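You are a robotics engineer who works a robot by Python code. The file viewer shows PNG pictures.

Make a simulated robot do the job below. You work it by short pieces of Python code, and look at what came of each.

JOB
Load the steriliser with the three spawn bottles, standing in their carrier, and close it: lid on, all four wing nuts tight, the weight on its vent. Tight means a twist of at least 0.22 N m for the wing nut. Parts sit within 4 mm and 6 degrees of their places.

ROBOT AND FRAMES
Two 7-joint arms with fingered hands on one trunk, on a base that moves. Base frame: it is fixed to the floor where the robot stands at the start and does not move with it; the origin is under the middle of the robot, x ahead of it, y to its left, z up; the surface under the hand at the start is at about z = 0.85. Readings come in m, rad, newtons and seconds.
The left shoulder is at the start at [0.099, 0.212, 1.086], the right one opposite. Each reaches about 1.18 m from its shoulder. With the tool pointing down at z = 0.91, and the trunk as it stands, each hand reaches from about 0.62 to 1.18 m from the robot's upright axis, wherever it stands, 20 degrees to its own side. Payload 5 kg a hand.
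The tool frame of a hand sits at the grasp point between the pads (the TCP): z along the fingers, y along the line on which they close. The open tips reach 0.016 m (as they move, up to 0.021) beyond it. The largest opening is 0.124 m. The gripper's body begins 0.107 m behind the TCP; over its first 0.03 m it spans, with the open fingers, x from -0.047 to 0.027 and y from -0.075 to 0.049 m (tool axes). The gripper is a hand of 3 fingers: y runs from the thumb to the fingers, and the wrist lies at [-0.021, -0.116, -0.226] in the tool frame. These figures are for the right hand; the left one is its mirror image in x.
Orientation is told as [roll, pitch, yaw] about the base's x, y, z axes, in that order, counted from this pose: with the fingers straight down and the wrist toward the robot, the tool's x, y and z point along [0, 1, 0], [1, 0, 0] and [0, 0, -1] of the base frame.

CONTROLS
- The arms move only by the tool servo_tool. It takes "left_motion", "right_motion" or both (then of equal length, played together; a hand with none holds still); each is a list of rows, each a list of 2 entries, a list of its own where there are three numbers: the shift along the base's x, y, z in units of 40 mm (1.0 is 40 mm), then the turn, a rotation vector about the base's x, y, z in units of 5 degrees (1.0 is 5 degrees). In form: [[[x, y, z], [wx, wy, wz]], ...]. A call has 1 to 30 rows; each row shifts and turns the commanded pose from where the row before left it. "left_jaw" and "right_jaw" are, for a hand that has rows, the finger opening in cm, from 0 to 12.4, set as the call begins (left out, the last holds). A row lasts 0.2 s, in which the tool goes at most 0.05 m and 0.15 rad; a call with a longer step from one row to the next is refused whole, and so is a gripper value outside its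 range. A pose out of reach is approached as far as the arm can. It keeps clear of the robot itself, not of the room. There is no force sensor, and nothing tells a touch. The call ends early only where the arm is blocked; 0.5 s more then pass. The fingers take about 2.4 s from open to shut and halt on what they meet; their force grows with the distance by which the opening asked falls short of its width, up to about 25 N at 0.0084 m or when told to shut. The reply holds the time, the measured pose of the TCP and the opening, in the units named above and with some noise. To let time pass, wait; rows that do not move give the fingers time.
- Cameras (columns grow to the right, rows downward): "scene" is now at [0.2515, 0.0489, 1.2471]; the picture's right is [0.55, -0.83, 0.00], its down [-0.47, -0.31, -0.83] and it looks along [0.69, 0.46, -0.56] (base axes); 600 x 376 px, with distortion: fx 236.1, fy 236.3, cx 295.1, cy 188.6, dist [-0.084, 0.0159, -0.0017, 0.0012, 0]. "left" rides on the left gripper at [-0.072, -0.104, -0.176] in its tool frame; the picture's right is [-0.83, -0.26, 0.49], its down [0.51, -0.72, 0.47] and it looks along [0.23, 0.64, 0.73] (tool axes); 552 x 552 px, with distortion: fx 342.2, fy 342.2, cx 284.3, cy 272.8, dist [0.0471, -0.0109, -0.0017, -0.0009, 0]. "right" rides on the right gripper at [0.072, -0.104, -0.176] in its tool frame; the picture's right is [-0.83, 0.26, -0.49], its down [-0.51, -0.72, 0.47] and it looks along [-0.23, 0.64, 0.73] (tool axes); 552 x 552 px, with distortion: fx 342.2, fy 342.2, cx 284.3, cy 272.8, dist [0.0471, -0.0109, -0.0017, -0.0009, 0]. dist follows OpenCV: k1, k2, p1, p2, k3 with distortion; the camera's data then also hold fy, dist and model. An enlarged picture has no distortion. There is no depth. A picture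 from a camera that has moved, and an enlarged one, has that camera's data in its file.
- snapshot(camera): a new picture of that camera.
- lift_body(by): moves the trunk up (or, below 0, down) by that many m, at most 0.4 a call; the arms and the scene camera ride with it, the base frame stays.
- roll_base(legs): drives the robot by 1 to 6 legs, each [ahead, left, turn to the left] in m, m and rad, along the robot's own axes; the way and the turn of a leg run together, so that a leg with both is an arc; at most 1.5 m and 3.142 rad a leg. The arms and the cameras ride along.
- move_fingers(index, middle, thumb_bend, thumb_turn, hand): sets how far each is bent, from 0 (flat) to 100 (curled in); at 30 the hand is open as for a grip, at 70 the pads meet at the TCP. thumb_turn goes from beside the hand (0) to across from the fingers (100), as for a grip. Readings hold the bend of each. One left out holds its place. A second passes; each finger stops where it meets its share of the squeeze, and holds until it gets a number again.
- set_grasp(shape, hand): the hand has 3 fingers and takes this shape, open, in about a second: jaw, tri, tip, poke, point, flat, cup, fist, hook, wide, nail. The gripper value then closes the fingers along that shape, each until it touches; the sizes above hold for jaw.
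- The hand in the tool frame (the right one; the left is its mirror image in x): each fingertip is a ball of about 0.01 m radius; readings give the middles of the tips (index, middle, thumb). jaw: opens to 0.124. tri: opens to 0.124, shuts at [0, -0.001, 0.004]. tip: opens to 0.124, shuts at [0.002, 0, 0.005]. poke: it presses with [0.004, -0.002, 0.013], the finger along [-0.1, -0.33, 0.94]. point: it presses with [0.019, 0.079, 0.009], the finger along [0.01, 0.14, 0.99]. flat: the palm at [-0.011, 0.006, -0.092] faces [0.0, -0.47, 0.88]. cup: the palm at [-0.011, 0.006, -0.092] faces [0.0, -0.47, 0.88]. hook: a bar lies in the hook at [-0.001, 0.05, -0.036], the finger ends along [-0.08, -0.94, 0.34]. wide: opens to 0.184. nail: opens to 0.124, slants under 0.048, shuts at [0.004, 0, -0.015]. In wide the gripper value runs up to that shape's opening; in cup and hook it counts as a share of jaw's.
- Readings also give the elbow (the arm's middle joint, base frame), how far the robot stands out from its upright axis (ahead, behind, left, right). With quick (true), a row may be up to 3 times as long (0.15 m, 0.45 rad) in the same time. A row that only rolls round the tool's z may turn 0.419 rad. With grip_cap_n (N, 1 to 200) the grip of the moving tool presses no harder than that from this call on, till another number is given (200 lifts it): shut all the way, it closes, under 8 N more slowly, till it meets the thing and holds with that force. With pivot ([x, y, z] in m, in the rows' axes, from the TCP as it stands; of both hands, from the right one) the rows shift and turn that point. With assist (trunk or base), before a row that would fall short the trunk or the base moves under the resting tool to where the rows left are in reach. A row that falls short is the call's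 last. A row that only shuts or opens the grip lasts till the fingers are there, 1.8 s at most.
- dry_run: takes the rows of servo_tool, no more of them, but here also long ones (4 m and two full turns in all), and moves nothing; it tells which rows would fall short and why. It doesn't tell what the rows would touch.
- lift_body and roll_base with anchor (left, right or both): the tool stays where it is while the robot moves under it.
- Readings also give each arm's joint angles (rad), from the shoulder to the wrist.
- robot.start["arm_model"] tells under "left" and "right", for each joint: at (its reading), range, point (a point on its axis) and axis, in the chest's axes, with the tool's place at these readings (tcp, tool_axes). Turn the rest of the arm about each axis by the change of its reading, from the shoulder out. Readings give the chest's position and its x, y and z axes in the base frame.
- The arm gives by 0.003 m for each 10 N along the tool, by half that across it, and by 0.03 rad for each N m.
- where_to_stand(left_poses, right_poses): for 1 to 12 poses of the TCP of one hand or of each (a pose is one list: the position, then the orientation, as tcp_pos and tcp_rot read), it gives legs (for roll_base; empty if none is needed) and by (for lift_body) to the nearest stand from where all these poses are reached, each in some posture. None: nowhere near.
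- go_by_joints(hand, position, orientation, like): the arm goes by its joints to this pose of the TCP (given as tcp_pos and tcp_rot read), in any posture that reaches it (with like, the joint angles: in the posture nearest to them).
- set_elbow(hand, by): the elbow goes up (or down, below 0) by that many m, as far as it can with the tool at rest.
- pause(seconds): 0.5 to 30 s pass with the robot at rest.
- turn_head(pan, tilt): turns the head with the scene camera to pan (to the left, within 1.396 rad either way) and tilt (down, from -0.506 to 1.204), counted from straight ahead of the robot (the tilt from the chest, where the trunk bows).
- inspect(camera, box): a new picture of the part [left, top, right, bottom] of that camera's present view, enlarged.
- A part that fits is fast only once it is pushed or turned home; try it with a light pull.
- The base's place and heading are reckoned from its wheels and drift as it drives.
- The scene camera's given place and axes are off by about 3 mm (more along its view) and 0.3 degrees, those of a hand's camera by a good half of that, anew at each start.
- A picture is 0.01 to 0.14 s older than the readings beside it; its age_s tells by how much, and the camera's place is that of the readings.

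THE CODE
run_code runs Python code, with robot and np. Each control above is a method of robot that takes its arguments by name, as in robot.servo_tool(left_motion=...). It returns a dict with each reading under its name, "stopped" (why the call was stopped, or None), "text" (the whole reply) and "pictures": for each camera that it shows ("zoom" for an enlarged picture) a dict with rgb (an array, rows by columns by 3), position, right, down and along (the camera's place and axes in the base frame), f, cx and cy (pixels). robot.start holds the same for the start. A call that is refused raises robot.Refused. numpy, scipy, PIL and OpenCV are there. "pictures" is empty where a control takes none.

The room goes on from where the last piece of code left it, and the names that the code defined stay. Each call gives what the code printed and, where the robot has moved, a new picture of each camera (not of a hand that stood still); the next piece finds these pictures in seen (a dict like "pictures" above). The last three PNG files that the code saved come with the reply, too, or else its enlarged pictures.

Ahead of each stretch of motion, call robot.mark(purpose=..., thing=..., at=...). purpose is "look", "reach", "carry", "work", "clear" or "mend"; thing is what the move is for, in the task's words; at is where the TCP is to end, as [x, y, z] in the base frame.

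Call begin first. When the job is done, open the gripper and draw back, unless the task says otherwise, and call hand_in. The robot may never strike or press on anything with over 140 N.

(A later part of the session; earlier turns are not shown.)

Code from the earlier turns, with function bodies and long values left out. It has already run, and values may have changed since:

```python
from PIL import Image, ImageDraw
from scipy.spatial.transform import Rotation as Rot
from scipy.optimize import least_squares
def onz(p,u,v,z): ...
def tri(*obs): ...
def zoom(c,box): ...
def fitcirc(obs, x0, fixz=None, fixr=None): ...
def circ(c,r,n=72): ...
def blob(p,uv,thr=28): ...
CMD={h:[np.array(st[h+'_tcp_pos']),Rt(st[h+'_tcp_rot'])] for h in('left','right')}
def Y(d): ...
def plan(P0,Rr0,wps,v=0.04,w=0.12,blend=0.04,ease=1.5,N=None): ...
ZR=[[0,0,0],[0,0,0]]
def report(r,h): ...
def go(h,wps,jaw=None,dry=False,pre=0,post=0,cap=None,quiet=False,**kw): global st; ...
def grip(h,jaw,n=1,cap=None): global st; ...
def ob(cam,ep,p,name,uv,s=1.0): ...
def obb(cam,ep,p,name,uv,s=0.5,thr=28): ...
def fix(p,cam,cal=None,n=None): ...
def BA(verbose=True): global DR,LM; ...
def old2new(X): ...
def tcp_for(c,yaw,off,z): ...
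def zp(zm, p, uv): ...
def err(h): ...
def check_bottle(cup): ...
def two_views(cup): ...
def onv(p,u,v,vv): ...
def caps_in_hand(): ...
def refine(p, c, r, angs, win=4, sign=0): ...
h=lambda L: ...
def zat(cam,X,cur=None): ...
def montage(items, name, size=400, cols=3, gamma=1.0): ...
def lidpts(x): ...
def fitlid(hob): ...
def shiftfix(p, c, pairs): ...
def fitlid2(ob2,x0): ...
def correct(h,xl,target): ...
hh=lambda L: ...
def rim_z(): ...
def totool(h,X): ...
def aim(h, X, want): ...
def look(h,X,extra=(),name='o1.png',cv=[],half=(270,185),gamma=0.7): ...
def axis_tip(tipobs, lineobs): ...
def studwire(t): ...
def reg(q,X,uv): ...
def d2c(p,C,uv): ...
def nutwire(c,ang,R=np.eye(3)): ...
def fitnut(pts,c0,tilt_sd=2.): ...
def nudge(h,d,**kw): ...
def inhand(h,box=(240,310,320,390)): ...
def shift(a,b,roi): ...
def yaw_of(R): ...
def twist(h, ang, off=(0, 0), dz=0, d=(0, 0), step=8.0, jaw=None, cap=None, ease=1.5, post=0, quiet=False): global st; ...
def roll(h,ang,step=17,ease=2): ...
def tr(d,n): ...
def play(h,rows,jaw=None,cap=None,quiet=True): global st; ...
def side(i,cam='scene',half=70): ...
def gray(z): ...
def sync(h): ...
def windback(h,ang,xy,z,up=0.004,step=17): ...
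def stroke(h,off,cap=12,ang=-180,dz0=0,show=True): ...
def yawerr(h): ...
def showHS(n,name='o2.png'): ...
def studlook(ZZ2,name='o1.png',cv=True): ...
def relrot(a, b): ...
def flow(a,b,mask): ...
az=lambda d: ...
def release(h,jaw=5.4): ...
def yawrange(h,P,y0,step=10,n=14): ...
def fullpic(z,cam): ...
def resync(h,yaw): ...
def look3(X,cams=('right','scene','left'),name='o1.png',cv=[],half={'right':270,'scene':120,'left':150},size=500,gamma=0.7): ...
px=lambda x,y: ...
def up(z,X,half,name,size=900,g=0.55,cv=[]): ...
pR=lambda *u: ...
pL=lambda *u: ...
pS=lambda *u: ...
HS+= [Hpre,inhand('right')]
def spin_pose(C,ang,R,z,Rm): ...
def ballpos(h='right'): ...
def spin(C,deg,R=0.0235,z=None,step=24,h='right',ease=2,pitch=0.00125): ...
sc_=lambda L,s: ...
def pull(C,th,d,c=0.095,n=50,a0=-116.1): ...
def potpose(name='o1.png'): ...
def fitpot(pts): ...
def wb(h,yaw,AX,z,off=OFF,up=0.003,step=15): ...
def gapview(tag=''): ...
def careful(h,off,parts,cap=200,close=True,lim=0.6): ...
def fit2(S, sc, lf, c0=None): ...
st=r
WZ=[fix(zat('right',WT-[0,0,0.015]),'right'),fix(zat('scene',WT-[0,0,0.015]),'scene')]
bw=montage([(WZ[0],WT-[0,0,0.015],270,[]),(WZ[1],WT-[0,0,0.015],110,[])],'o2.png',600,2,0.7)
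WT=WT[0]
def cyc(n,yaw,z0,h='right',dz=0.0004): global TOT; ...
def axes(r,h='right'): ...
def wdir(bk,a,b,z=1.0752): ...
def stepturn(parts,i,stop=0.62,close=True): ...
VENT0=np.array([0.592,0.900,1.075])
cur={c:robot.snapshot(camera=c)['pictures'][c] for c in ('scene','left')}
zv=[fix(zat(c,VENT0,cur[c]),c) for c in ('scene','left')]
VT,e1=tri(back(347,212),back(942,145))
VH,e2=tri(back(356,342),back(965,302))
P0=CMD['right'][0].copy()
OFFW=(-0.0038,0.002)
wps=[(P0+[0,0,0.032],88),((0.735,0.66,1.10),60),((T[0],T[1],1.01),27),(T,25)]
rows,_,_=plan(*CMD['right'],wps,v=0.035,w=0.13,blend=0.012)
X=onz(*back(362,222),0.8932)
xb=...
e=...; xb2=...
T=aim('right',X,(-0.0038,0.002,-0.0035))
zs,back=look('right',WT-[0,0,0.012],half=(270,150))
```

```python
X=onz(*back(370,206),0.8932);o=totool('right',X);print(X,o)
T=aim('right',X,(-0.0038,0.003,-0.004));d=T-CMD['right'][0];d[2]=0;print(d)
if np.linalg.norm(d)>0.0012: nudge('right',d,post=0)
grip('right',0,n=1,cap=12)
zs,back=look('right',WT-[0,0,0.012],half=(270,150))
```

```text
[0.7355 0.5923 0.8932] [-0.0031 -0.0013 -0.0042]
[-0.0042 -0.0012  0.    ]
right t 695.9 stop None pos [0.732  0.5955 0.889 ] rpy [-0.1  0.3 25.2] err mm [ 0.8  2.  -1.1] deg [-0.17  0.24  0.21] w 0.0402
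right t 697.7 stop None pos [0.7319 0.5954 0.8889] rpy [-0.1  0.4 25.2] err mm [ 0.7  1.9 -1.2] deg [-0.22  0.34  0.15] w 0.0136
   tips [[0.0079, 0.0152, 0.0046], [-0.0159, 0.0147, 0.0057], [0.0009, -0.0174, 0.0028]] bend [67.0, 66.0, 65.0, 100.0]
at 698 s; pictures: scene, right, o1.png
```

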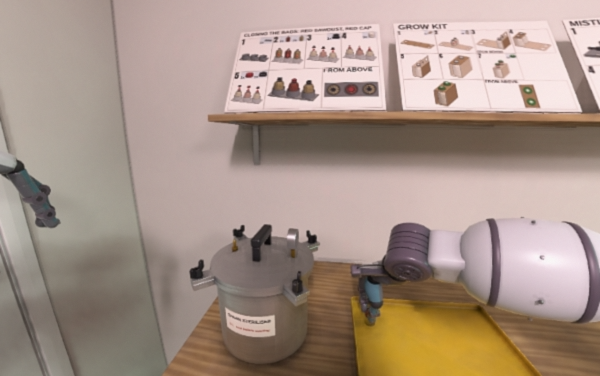

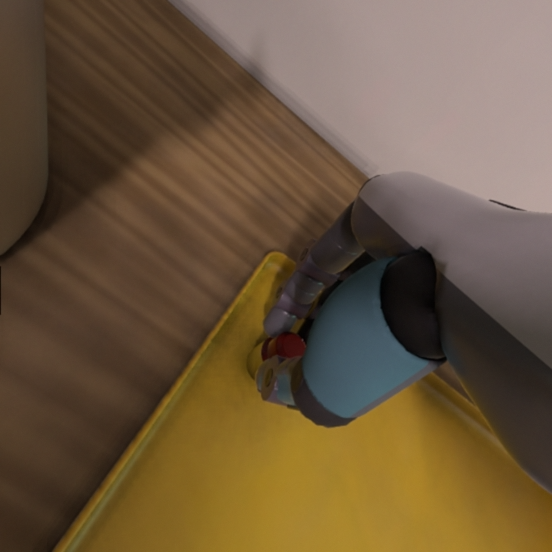

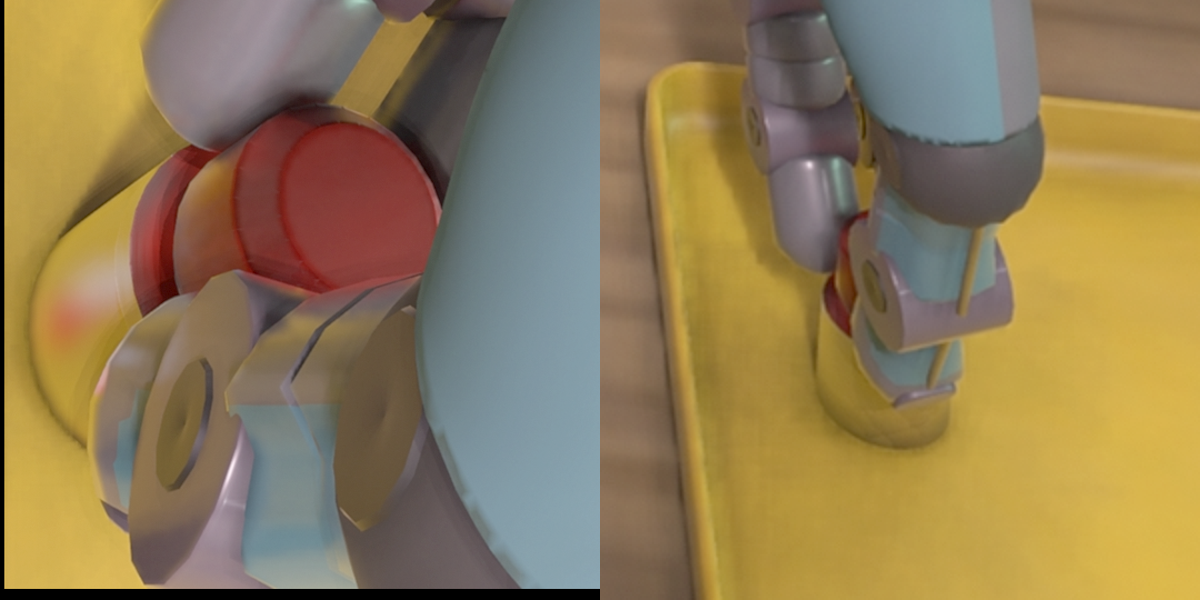

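```python
resync('right',0);P0=CMD['right'][0].copy()
T=tcp_for(VT,22,(-0.004,0.001),1.133)
robot.mark(purpose='carry',thing='the weight',at=[float(T[0]),float(T[1]),1.104])
go('right',[(P0+[0,0,0.025],None)],v=0.008,ease=1,quiet=True)
print(st['right_gripper_width'])
assert st['right_gripper_width']>0.010
wps=[(P0+[-0.005,0,0.2],None),((0.69,0.67,1.185),23),((T[0],T[1],1.185),22),(T,22)]
go('right',wps,v=0.035,w=0.12,blend=0.035,post=1)
zs,back=look3(VT+[0,0,0.010],half={'right':270,'scene':140,'left':200})
```

```text
0.0144
right t 703.5 stop None pos [0.5895 0.8949 1.1333] rpy [-0.1 -0.2 21.7] err mm [-2.9 -2.1  0.3] deg [ 0.01 -0.18 -0.28] w 0.013
at 704 s; pictures: scene, right, o1.png
```

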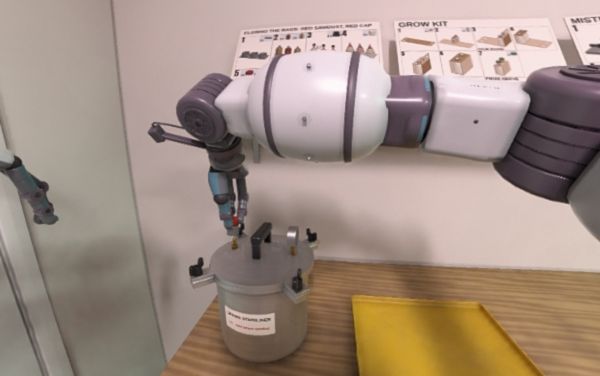

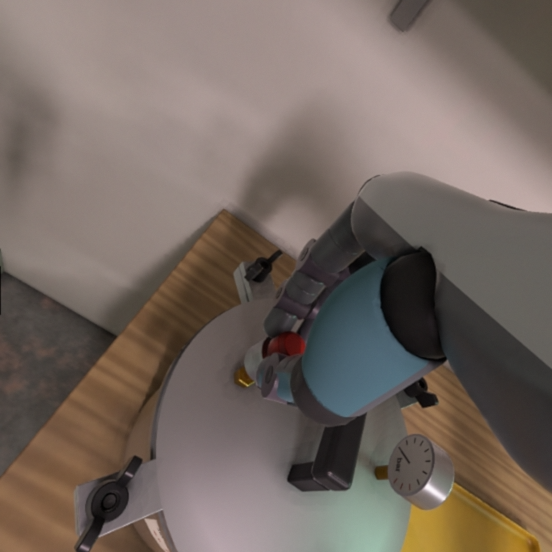

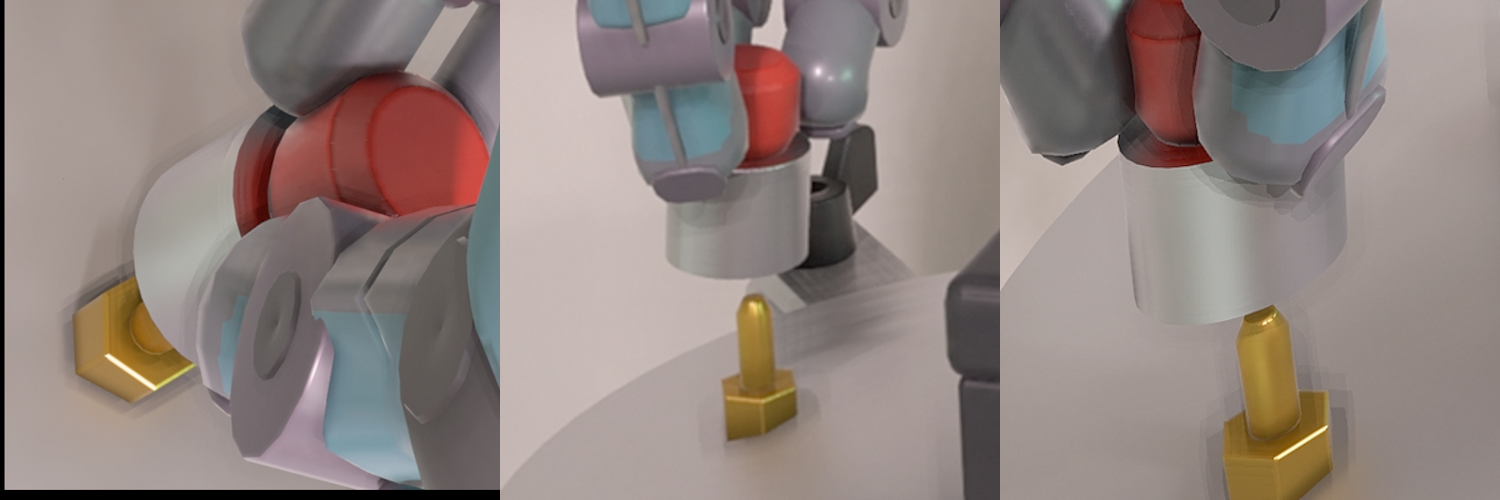

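```python
def fitw(views,c0):
    P=[(reg(back(*v['ref'])[0],v.get('X',VT),back(*v['ref'])[1:]),v) for v in views]
    def f(x):
        R=Rot.from_rotvec([x[3],x[4],0]).as_matrix();out=[]
        B=circ([0,0,0],x[5])@R.T+x[:3];Tp=circ([0,0,0.0218],x[5])@R.T+x[:3]
        for q,v in P:
            s=np.linalg.norm(x[:3]-q['position'])/q['f']*1000/0.2
            out+=[d2c(q,B,np.array(back(*p)[1:]))*s for p in v['bot']]+[d2c(q,Tp,np.array(back(*p)[1:]))*s for p in v.get('top',[])]
        return np.r_[out,np.degrees(x[3:5])/2,(x[5]-0.0131)/0.0003]
    s=least_squares(f,np.r_[c0,0,0,0.0131],x_scale=[1e-3]*3+[0.02]*2+[1e-3]);x=s.x
    print('bottom - tip mm',((x[:3]-VT)*1000).round(1),'tilt',np.degrees(x[3:5]).round(1),'r',x[5].round(4),'res',s.fun.round(1));return x
xw=fitw([dict(ref=(752,297),bot=[(667,255),(680,270),(710,278),(745,279),(780,272),(803,260),(809,247)],top=[(745,168),(780,165),(803,155)]),
 dict(ref=(1260,313),bot=[(1135,300),(1150,319),(1190,325),(1230,319),(1290,293),(1325,268),(1346,238)],top=[(1120,150),(1135,163),(1170,167),(1205,163)])],VT+[0,0,0.01])
print(totool('right',xw[:3]))
```

```text
bottom - tip mm [-1.2  1.9  9.8] tilt [3.2 3.6] r 0.0135 res [-0.7  1.1  1.3  1.4  0.4  0.2  1.5 -2.4 -0.7 -1.6  0.7  1.9  1.4  1.4 -0.2 -0.1 -0.2 -1.1 -1.2 -1.5 -0.4  1.6  1.8  1.3]
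[-0.0009  0.004   0.0358]
at 704 s; pictures: none, as the robot has not moved
```

```python
dR=Rot.from_rotvec(np.radians([-3.6,-2.2,0])).as_matrix()
arm=np.array(st['right_tcp_pos'])-xw[:3]
newP=CMD['right'][0]+(VT+[0,0,0.003]-xw[:3])+(dR@arm-arm);print(newP-CMD['right'][0])
go('right',[(newP,dR@CMD['right'][1])],v=0.003,w=0.03,ease=1,post=1)
zs,back=look3(VT+[0,0,0.006],half={'right':270,'scene':140,'left':200})
```

```text
[-0.0002  0.0004 -0.007 ]
right t 704.7 stop None pos [0.5909 0.8944 1.1261] rpy [-4.1 -1.  21.7] err mm [-1.3 -2.9  0.1] deg [ 0.19 -0.23 -0.31] w 0.013
at 705 s; pictures: scene, right, o1.png
```

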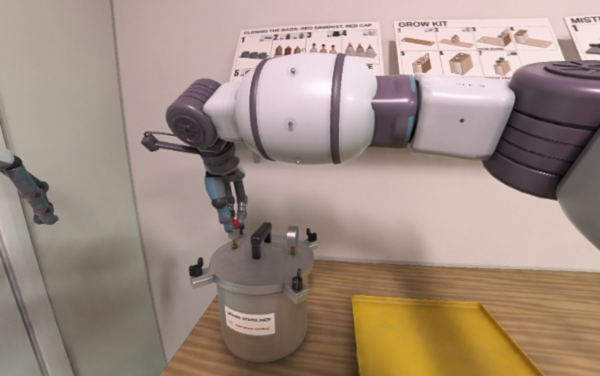

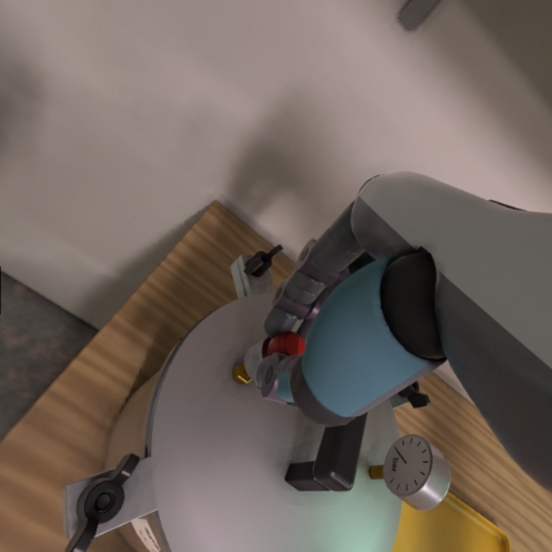

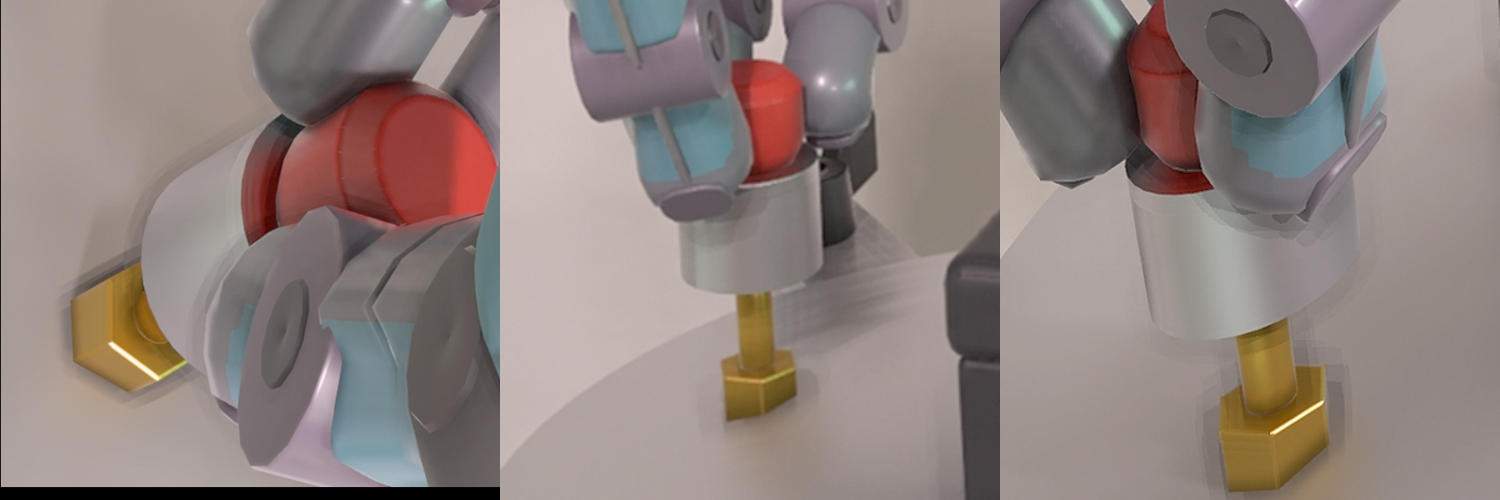

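```python
xw=fitw([dict(ref=(751,277),bot=[(682,272),(696,287),(725,293),(760,293),(795,285),(816,273),(822,260)],top=[(755,182),(790,177),(812,164)]),
 dict(ref=(1257,287),bot=[(1151,316),(1167,333),(1205,338),(1245,331),(1300,306),(1338,279),(1359,248)],top=[(1126,174),(1142,189),(1177,193),(1210,189)])],VT+[0,0,0.003])
```

```text
bottom - tip mm [0.6 0.  2. ] tilt [-0.3  2.6] r 0.0135 res [-0.7  0.2  0.7  1.8  1.7  0.7 -0.2 -1.9 -0.  -2.4  1.2  0.5 -0.3 -0.1 -0.9  0.7  0.8  0.2 -0.7 -1.   0.5 -0.2  1.3  1.3]
at 705 s; pictures: none, as the robot has not moved
```

```python
nudge('right',[-0.0004,0,-0.015],v=0.003)
HS.append(inhand('right'))
zs,back=look3(VT+[0,0,0.0],half={'right':270,'scene':140,'left':200})
```

```text
right t 706.5 stop None pos [0.59   0.8952 1.1114] rpy [-4.  -0.9 21.8] err mm [-1.8 -2.1  0.4] deg [ 0.22 -0.15 -0.19] w 0.0124
at 707 s; pictures: scene, right, o1.png
```

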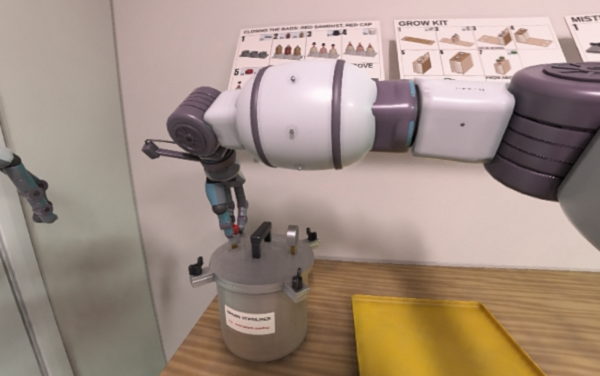

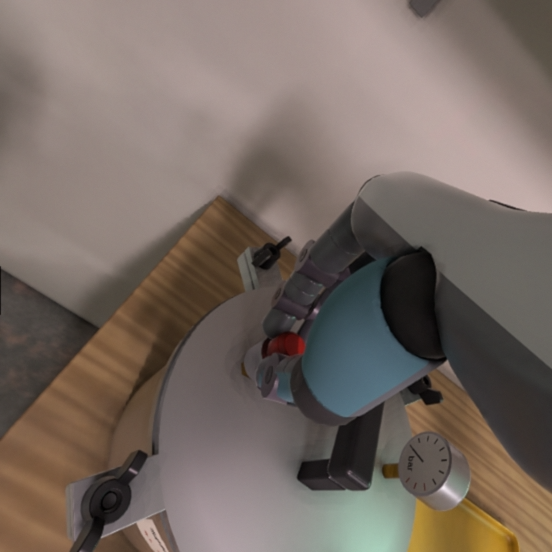

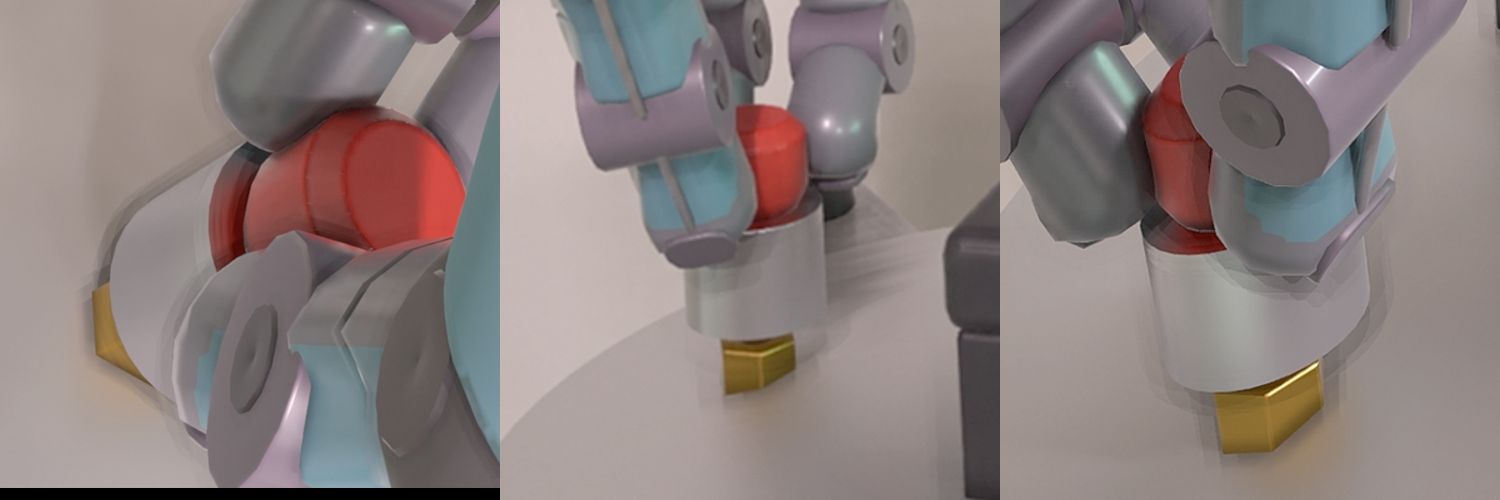

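```python
nudge('right',[0,0,-0.0062],v=0.002)
HS.append(inhand('right'));showHS(2)
zs,back=look3(VT+[0,0,0.0],half={'right':270,'scene':140,'left':200})
```

```text
right t 708.0 stop None pos [0.5895 0.897  1.1053] rpy [-4.  -1.  21.7] err mm [-2.3 -0.3  0.5] deg [ 0.25 -0.21 -0.31] w 0.0124
at 708 s; pictures: scene, right, o2.png, o1.png
```

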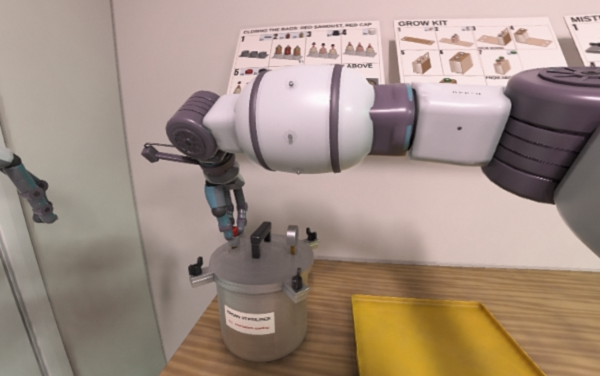

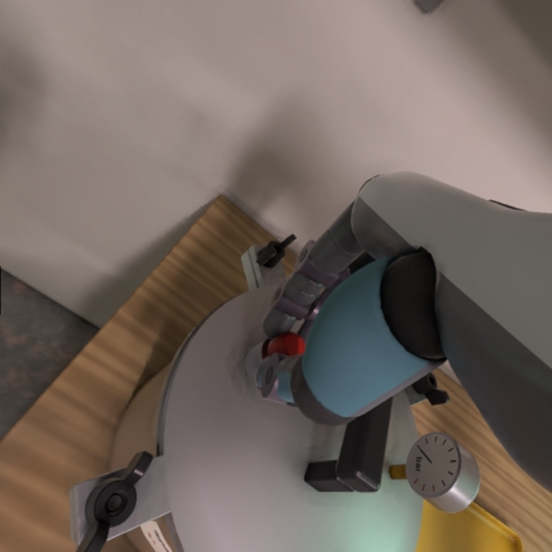

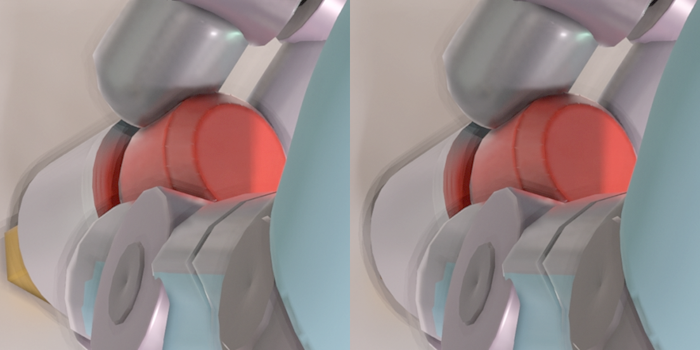

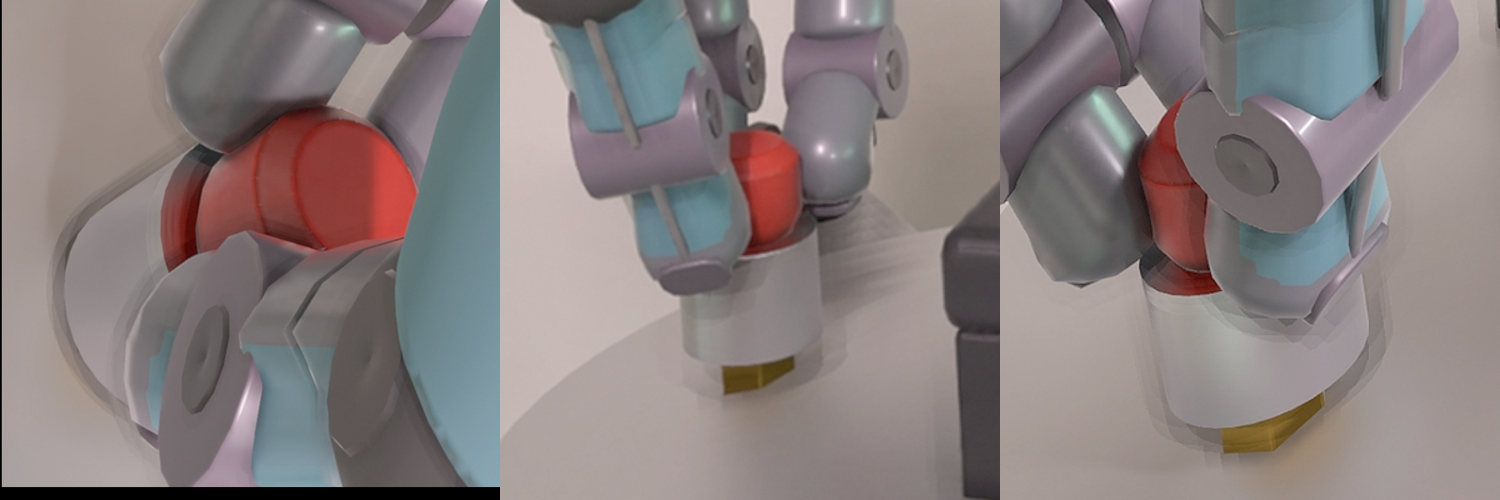

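```python
nudge('right',[0,0,-0.002],v=0.002)
HS.append(inhand('right'));showHS(2)
zs,back=look3(VT+[0,0,0.0],half={'right':270,'scene':140,'left':200})
```

```text
right t 708.9 stop None pos [0.5898 0.8966 1.1051] rpy [-4.1 -1.1 21.9] err mm [-2.  -0.7  2.3] deg [ 0.26 -0.39 -0.14] w 0.0125
at 709 s; pictures: scene, o2.png, o1.png
```

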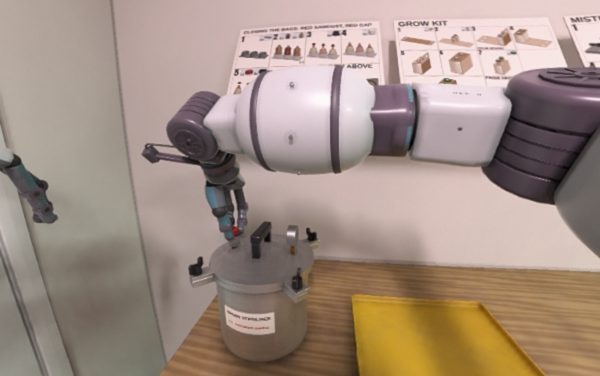

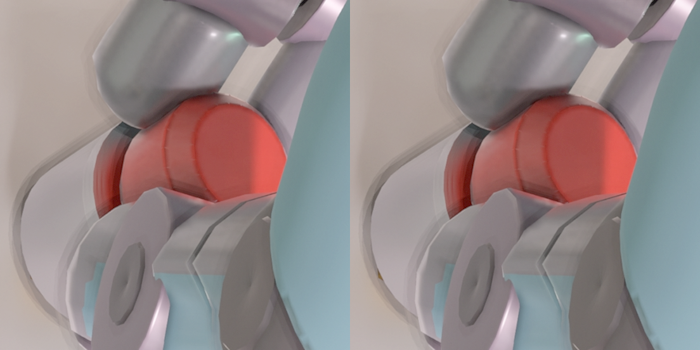

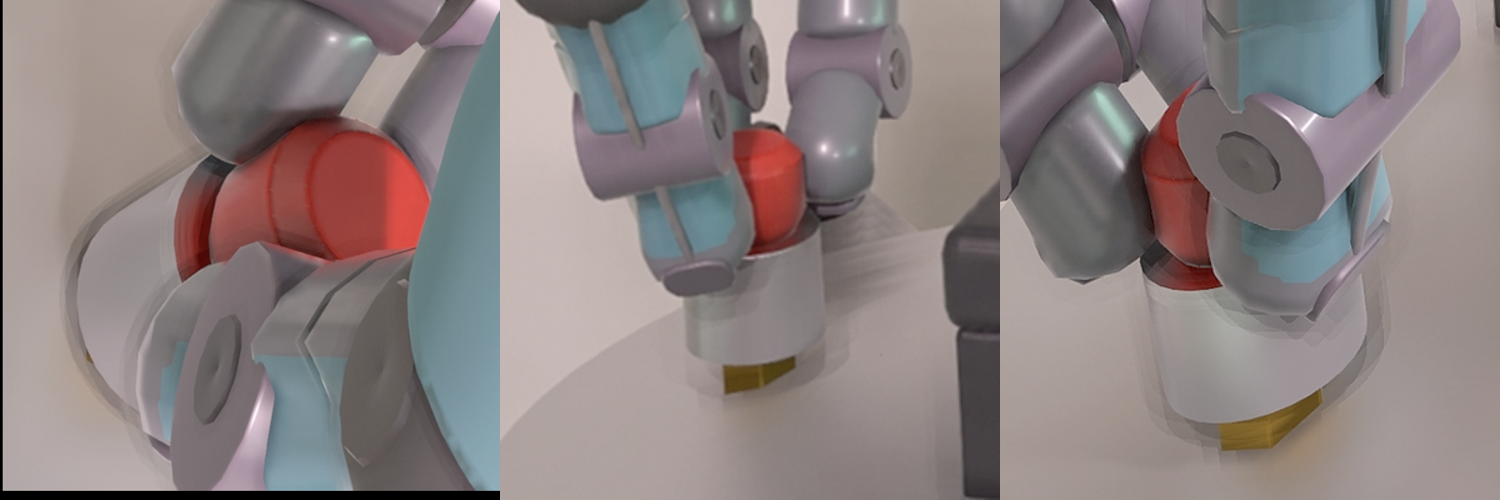

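```python
E=np.array([0.53,0.50,1.17])
robot.mark(purpose='clear',thing='the weight',at=[float(x) for x in E])
play('right',[ZR],jaw=4.4)
P0=CMD['right'][0].copy()
wps=[(P0+[0,0.002,0.075],None),((0.56,0.76,1.19),18),(E,12)]
rows,_,_=plan(*CMD['right'],wps,v=0.035,w=0.1,blend=0.03,ease=2.5);print(len(rows));print(robot.dry_run(right_motion=rows)['text'])
play('right',rows[:4]);play('right',rows[4:]+[ZR],jaw=9,quiet=False)
cur={c:robot.snapshot(camera=c)['pictures'][c] for c in ('scene','left')}
Xw=VT+[0,0,0.0]
zv=[fix(zat(c,Xw,cur[c]),c) for c in ('scene','left')]
wire=[circ(VH,0.0133,36),circ(VH+[0,0,0.0218],0.0133,36),circ(VH+[0,0,0.0395],0.0072,24)]
back=montage([(zv[0],Xw,140,[]),(zv[1],Xw,230,[]),(zv[0],Xw,140,wire),(zv[1],Xw,230,wire)],'o1.png',500,2,0.7)
z=fix(zoom('scene',[160,205,350,324]),'scene');Image.fromarray(z['rgb']).resize((1200,752),Image.BICUBIC).point(lambda x:255*(x/255)**0.8).save('o2.png')
```

```text
16
every row is in reach
right fingertips at the last pose, as now bent (base frame): [[0.557, 0.514, 1.165], [0.562, 0.49, 1.166], [0.496, 0.492, 1.167]]
right t 715.8 stop None pos [0.5277 0.4976 1.1691] rpy [ 0.3  0.1 12.1] err mm [-2.3 -2.4 -0.9] deg [0.27 0.12 0.09] w 0.0876
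at 716 s; pictures: scene, right, o1.png, o2.png
```

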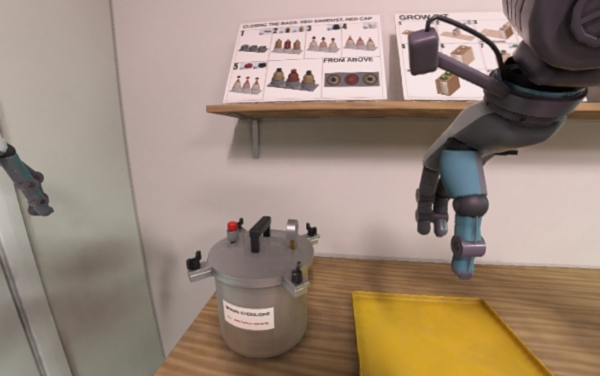

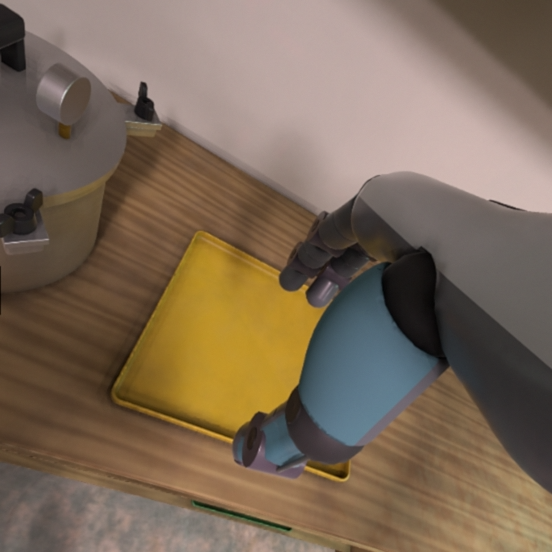

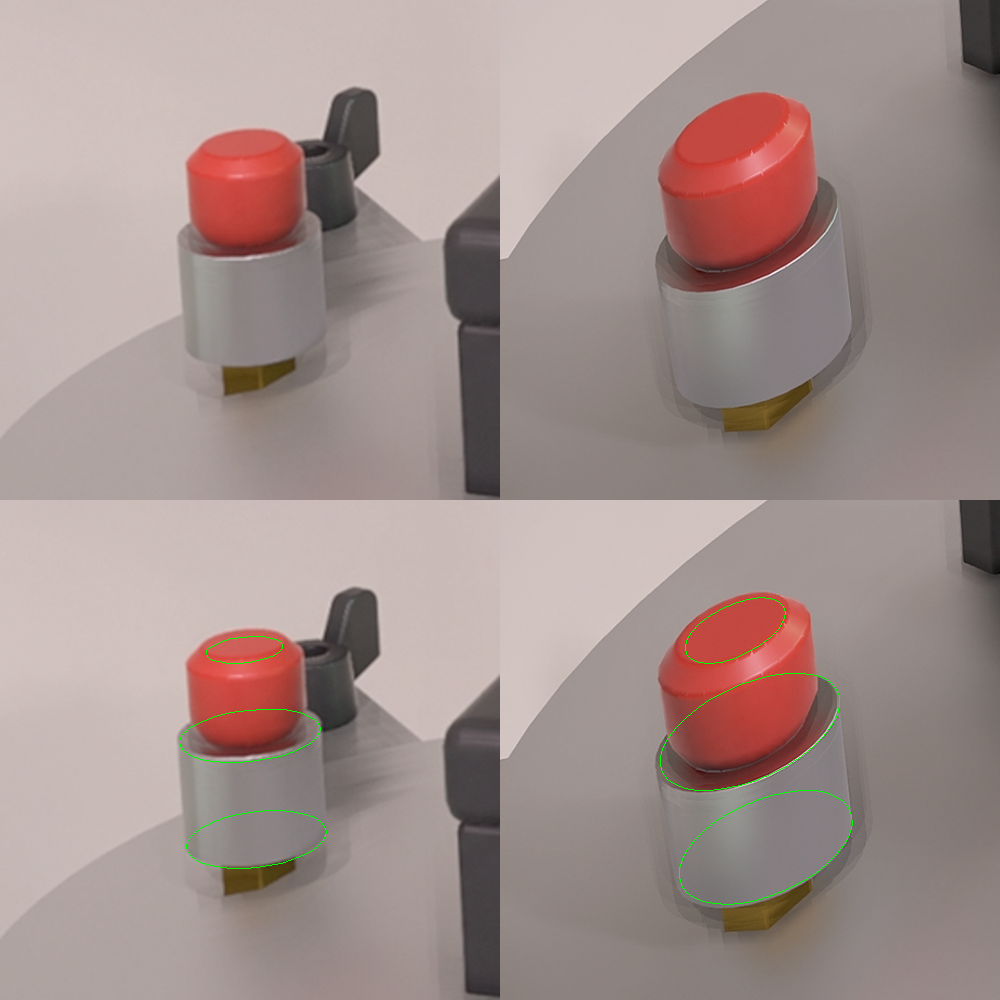

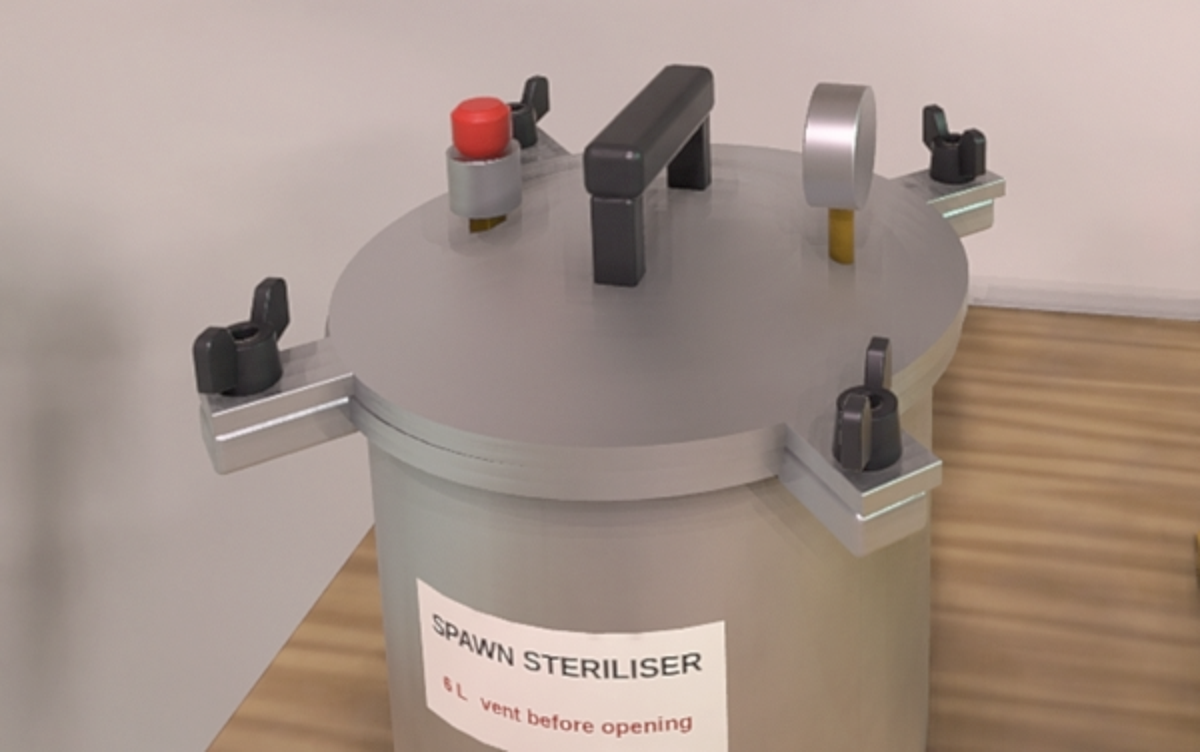

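```python
k=z['rgb'].shape[1]/1200
pts={0:(243,331),2:(955,139),3:(867,399)}
P={i:onz(z,(u+0.5)*k-0.5,(v+0.5)*k-0.5,1.0672) for i,(u,v) in pts.items()};print(P)
fitpot(P)
print(st['left_gripper_width'],st['right_gripper_width'],st['left_tcp_pos'],st['right_tcp_pos'])
```

```text
{0: array([0.4904, 0.9056, 1.0672]), 2: array([0.7361, 0.7566, 1.0672]), 3: array([0.5396, 0.708 , 1.0672])}
pot centre off mm [10.2 -7.1] turn -5.0 res [ 1.4 -1.7 -1.6  0.6  0.2  1.1]
0.1239 0.0876 [0.2664, 1.0678, 1.1865] [0.5277, 0.4976, 1.1691]
at 716 s; pictures: none, as the robot has not moved
```

Request:
hand_in()

```text
Handed in.
```

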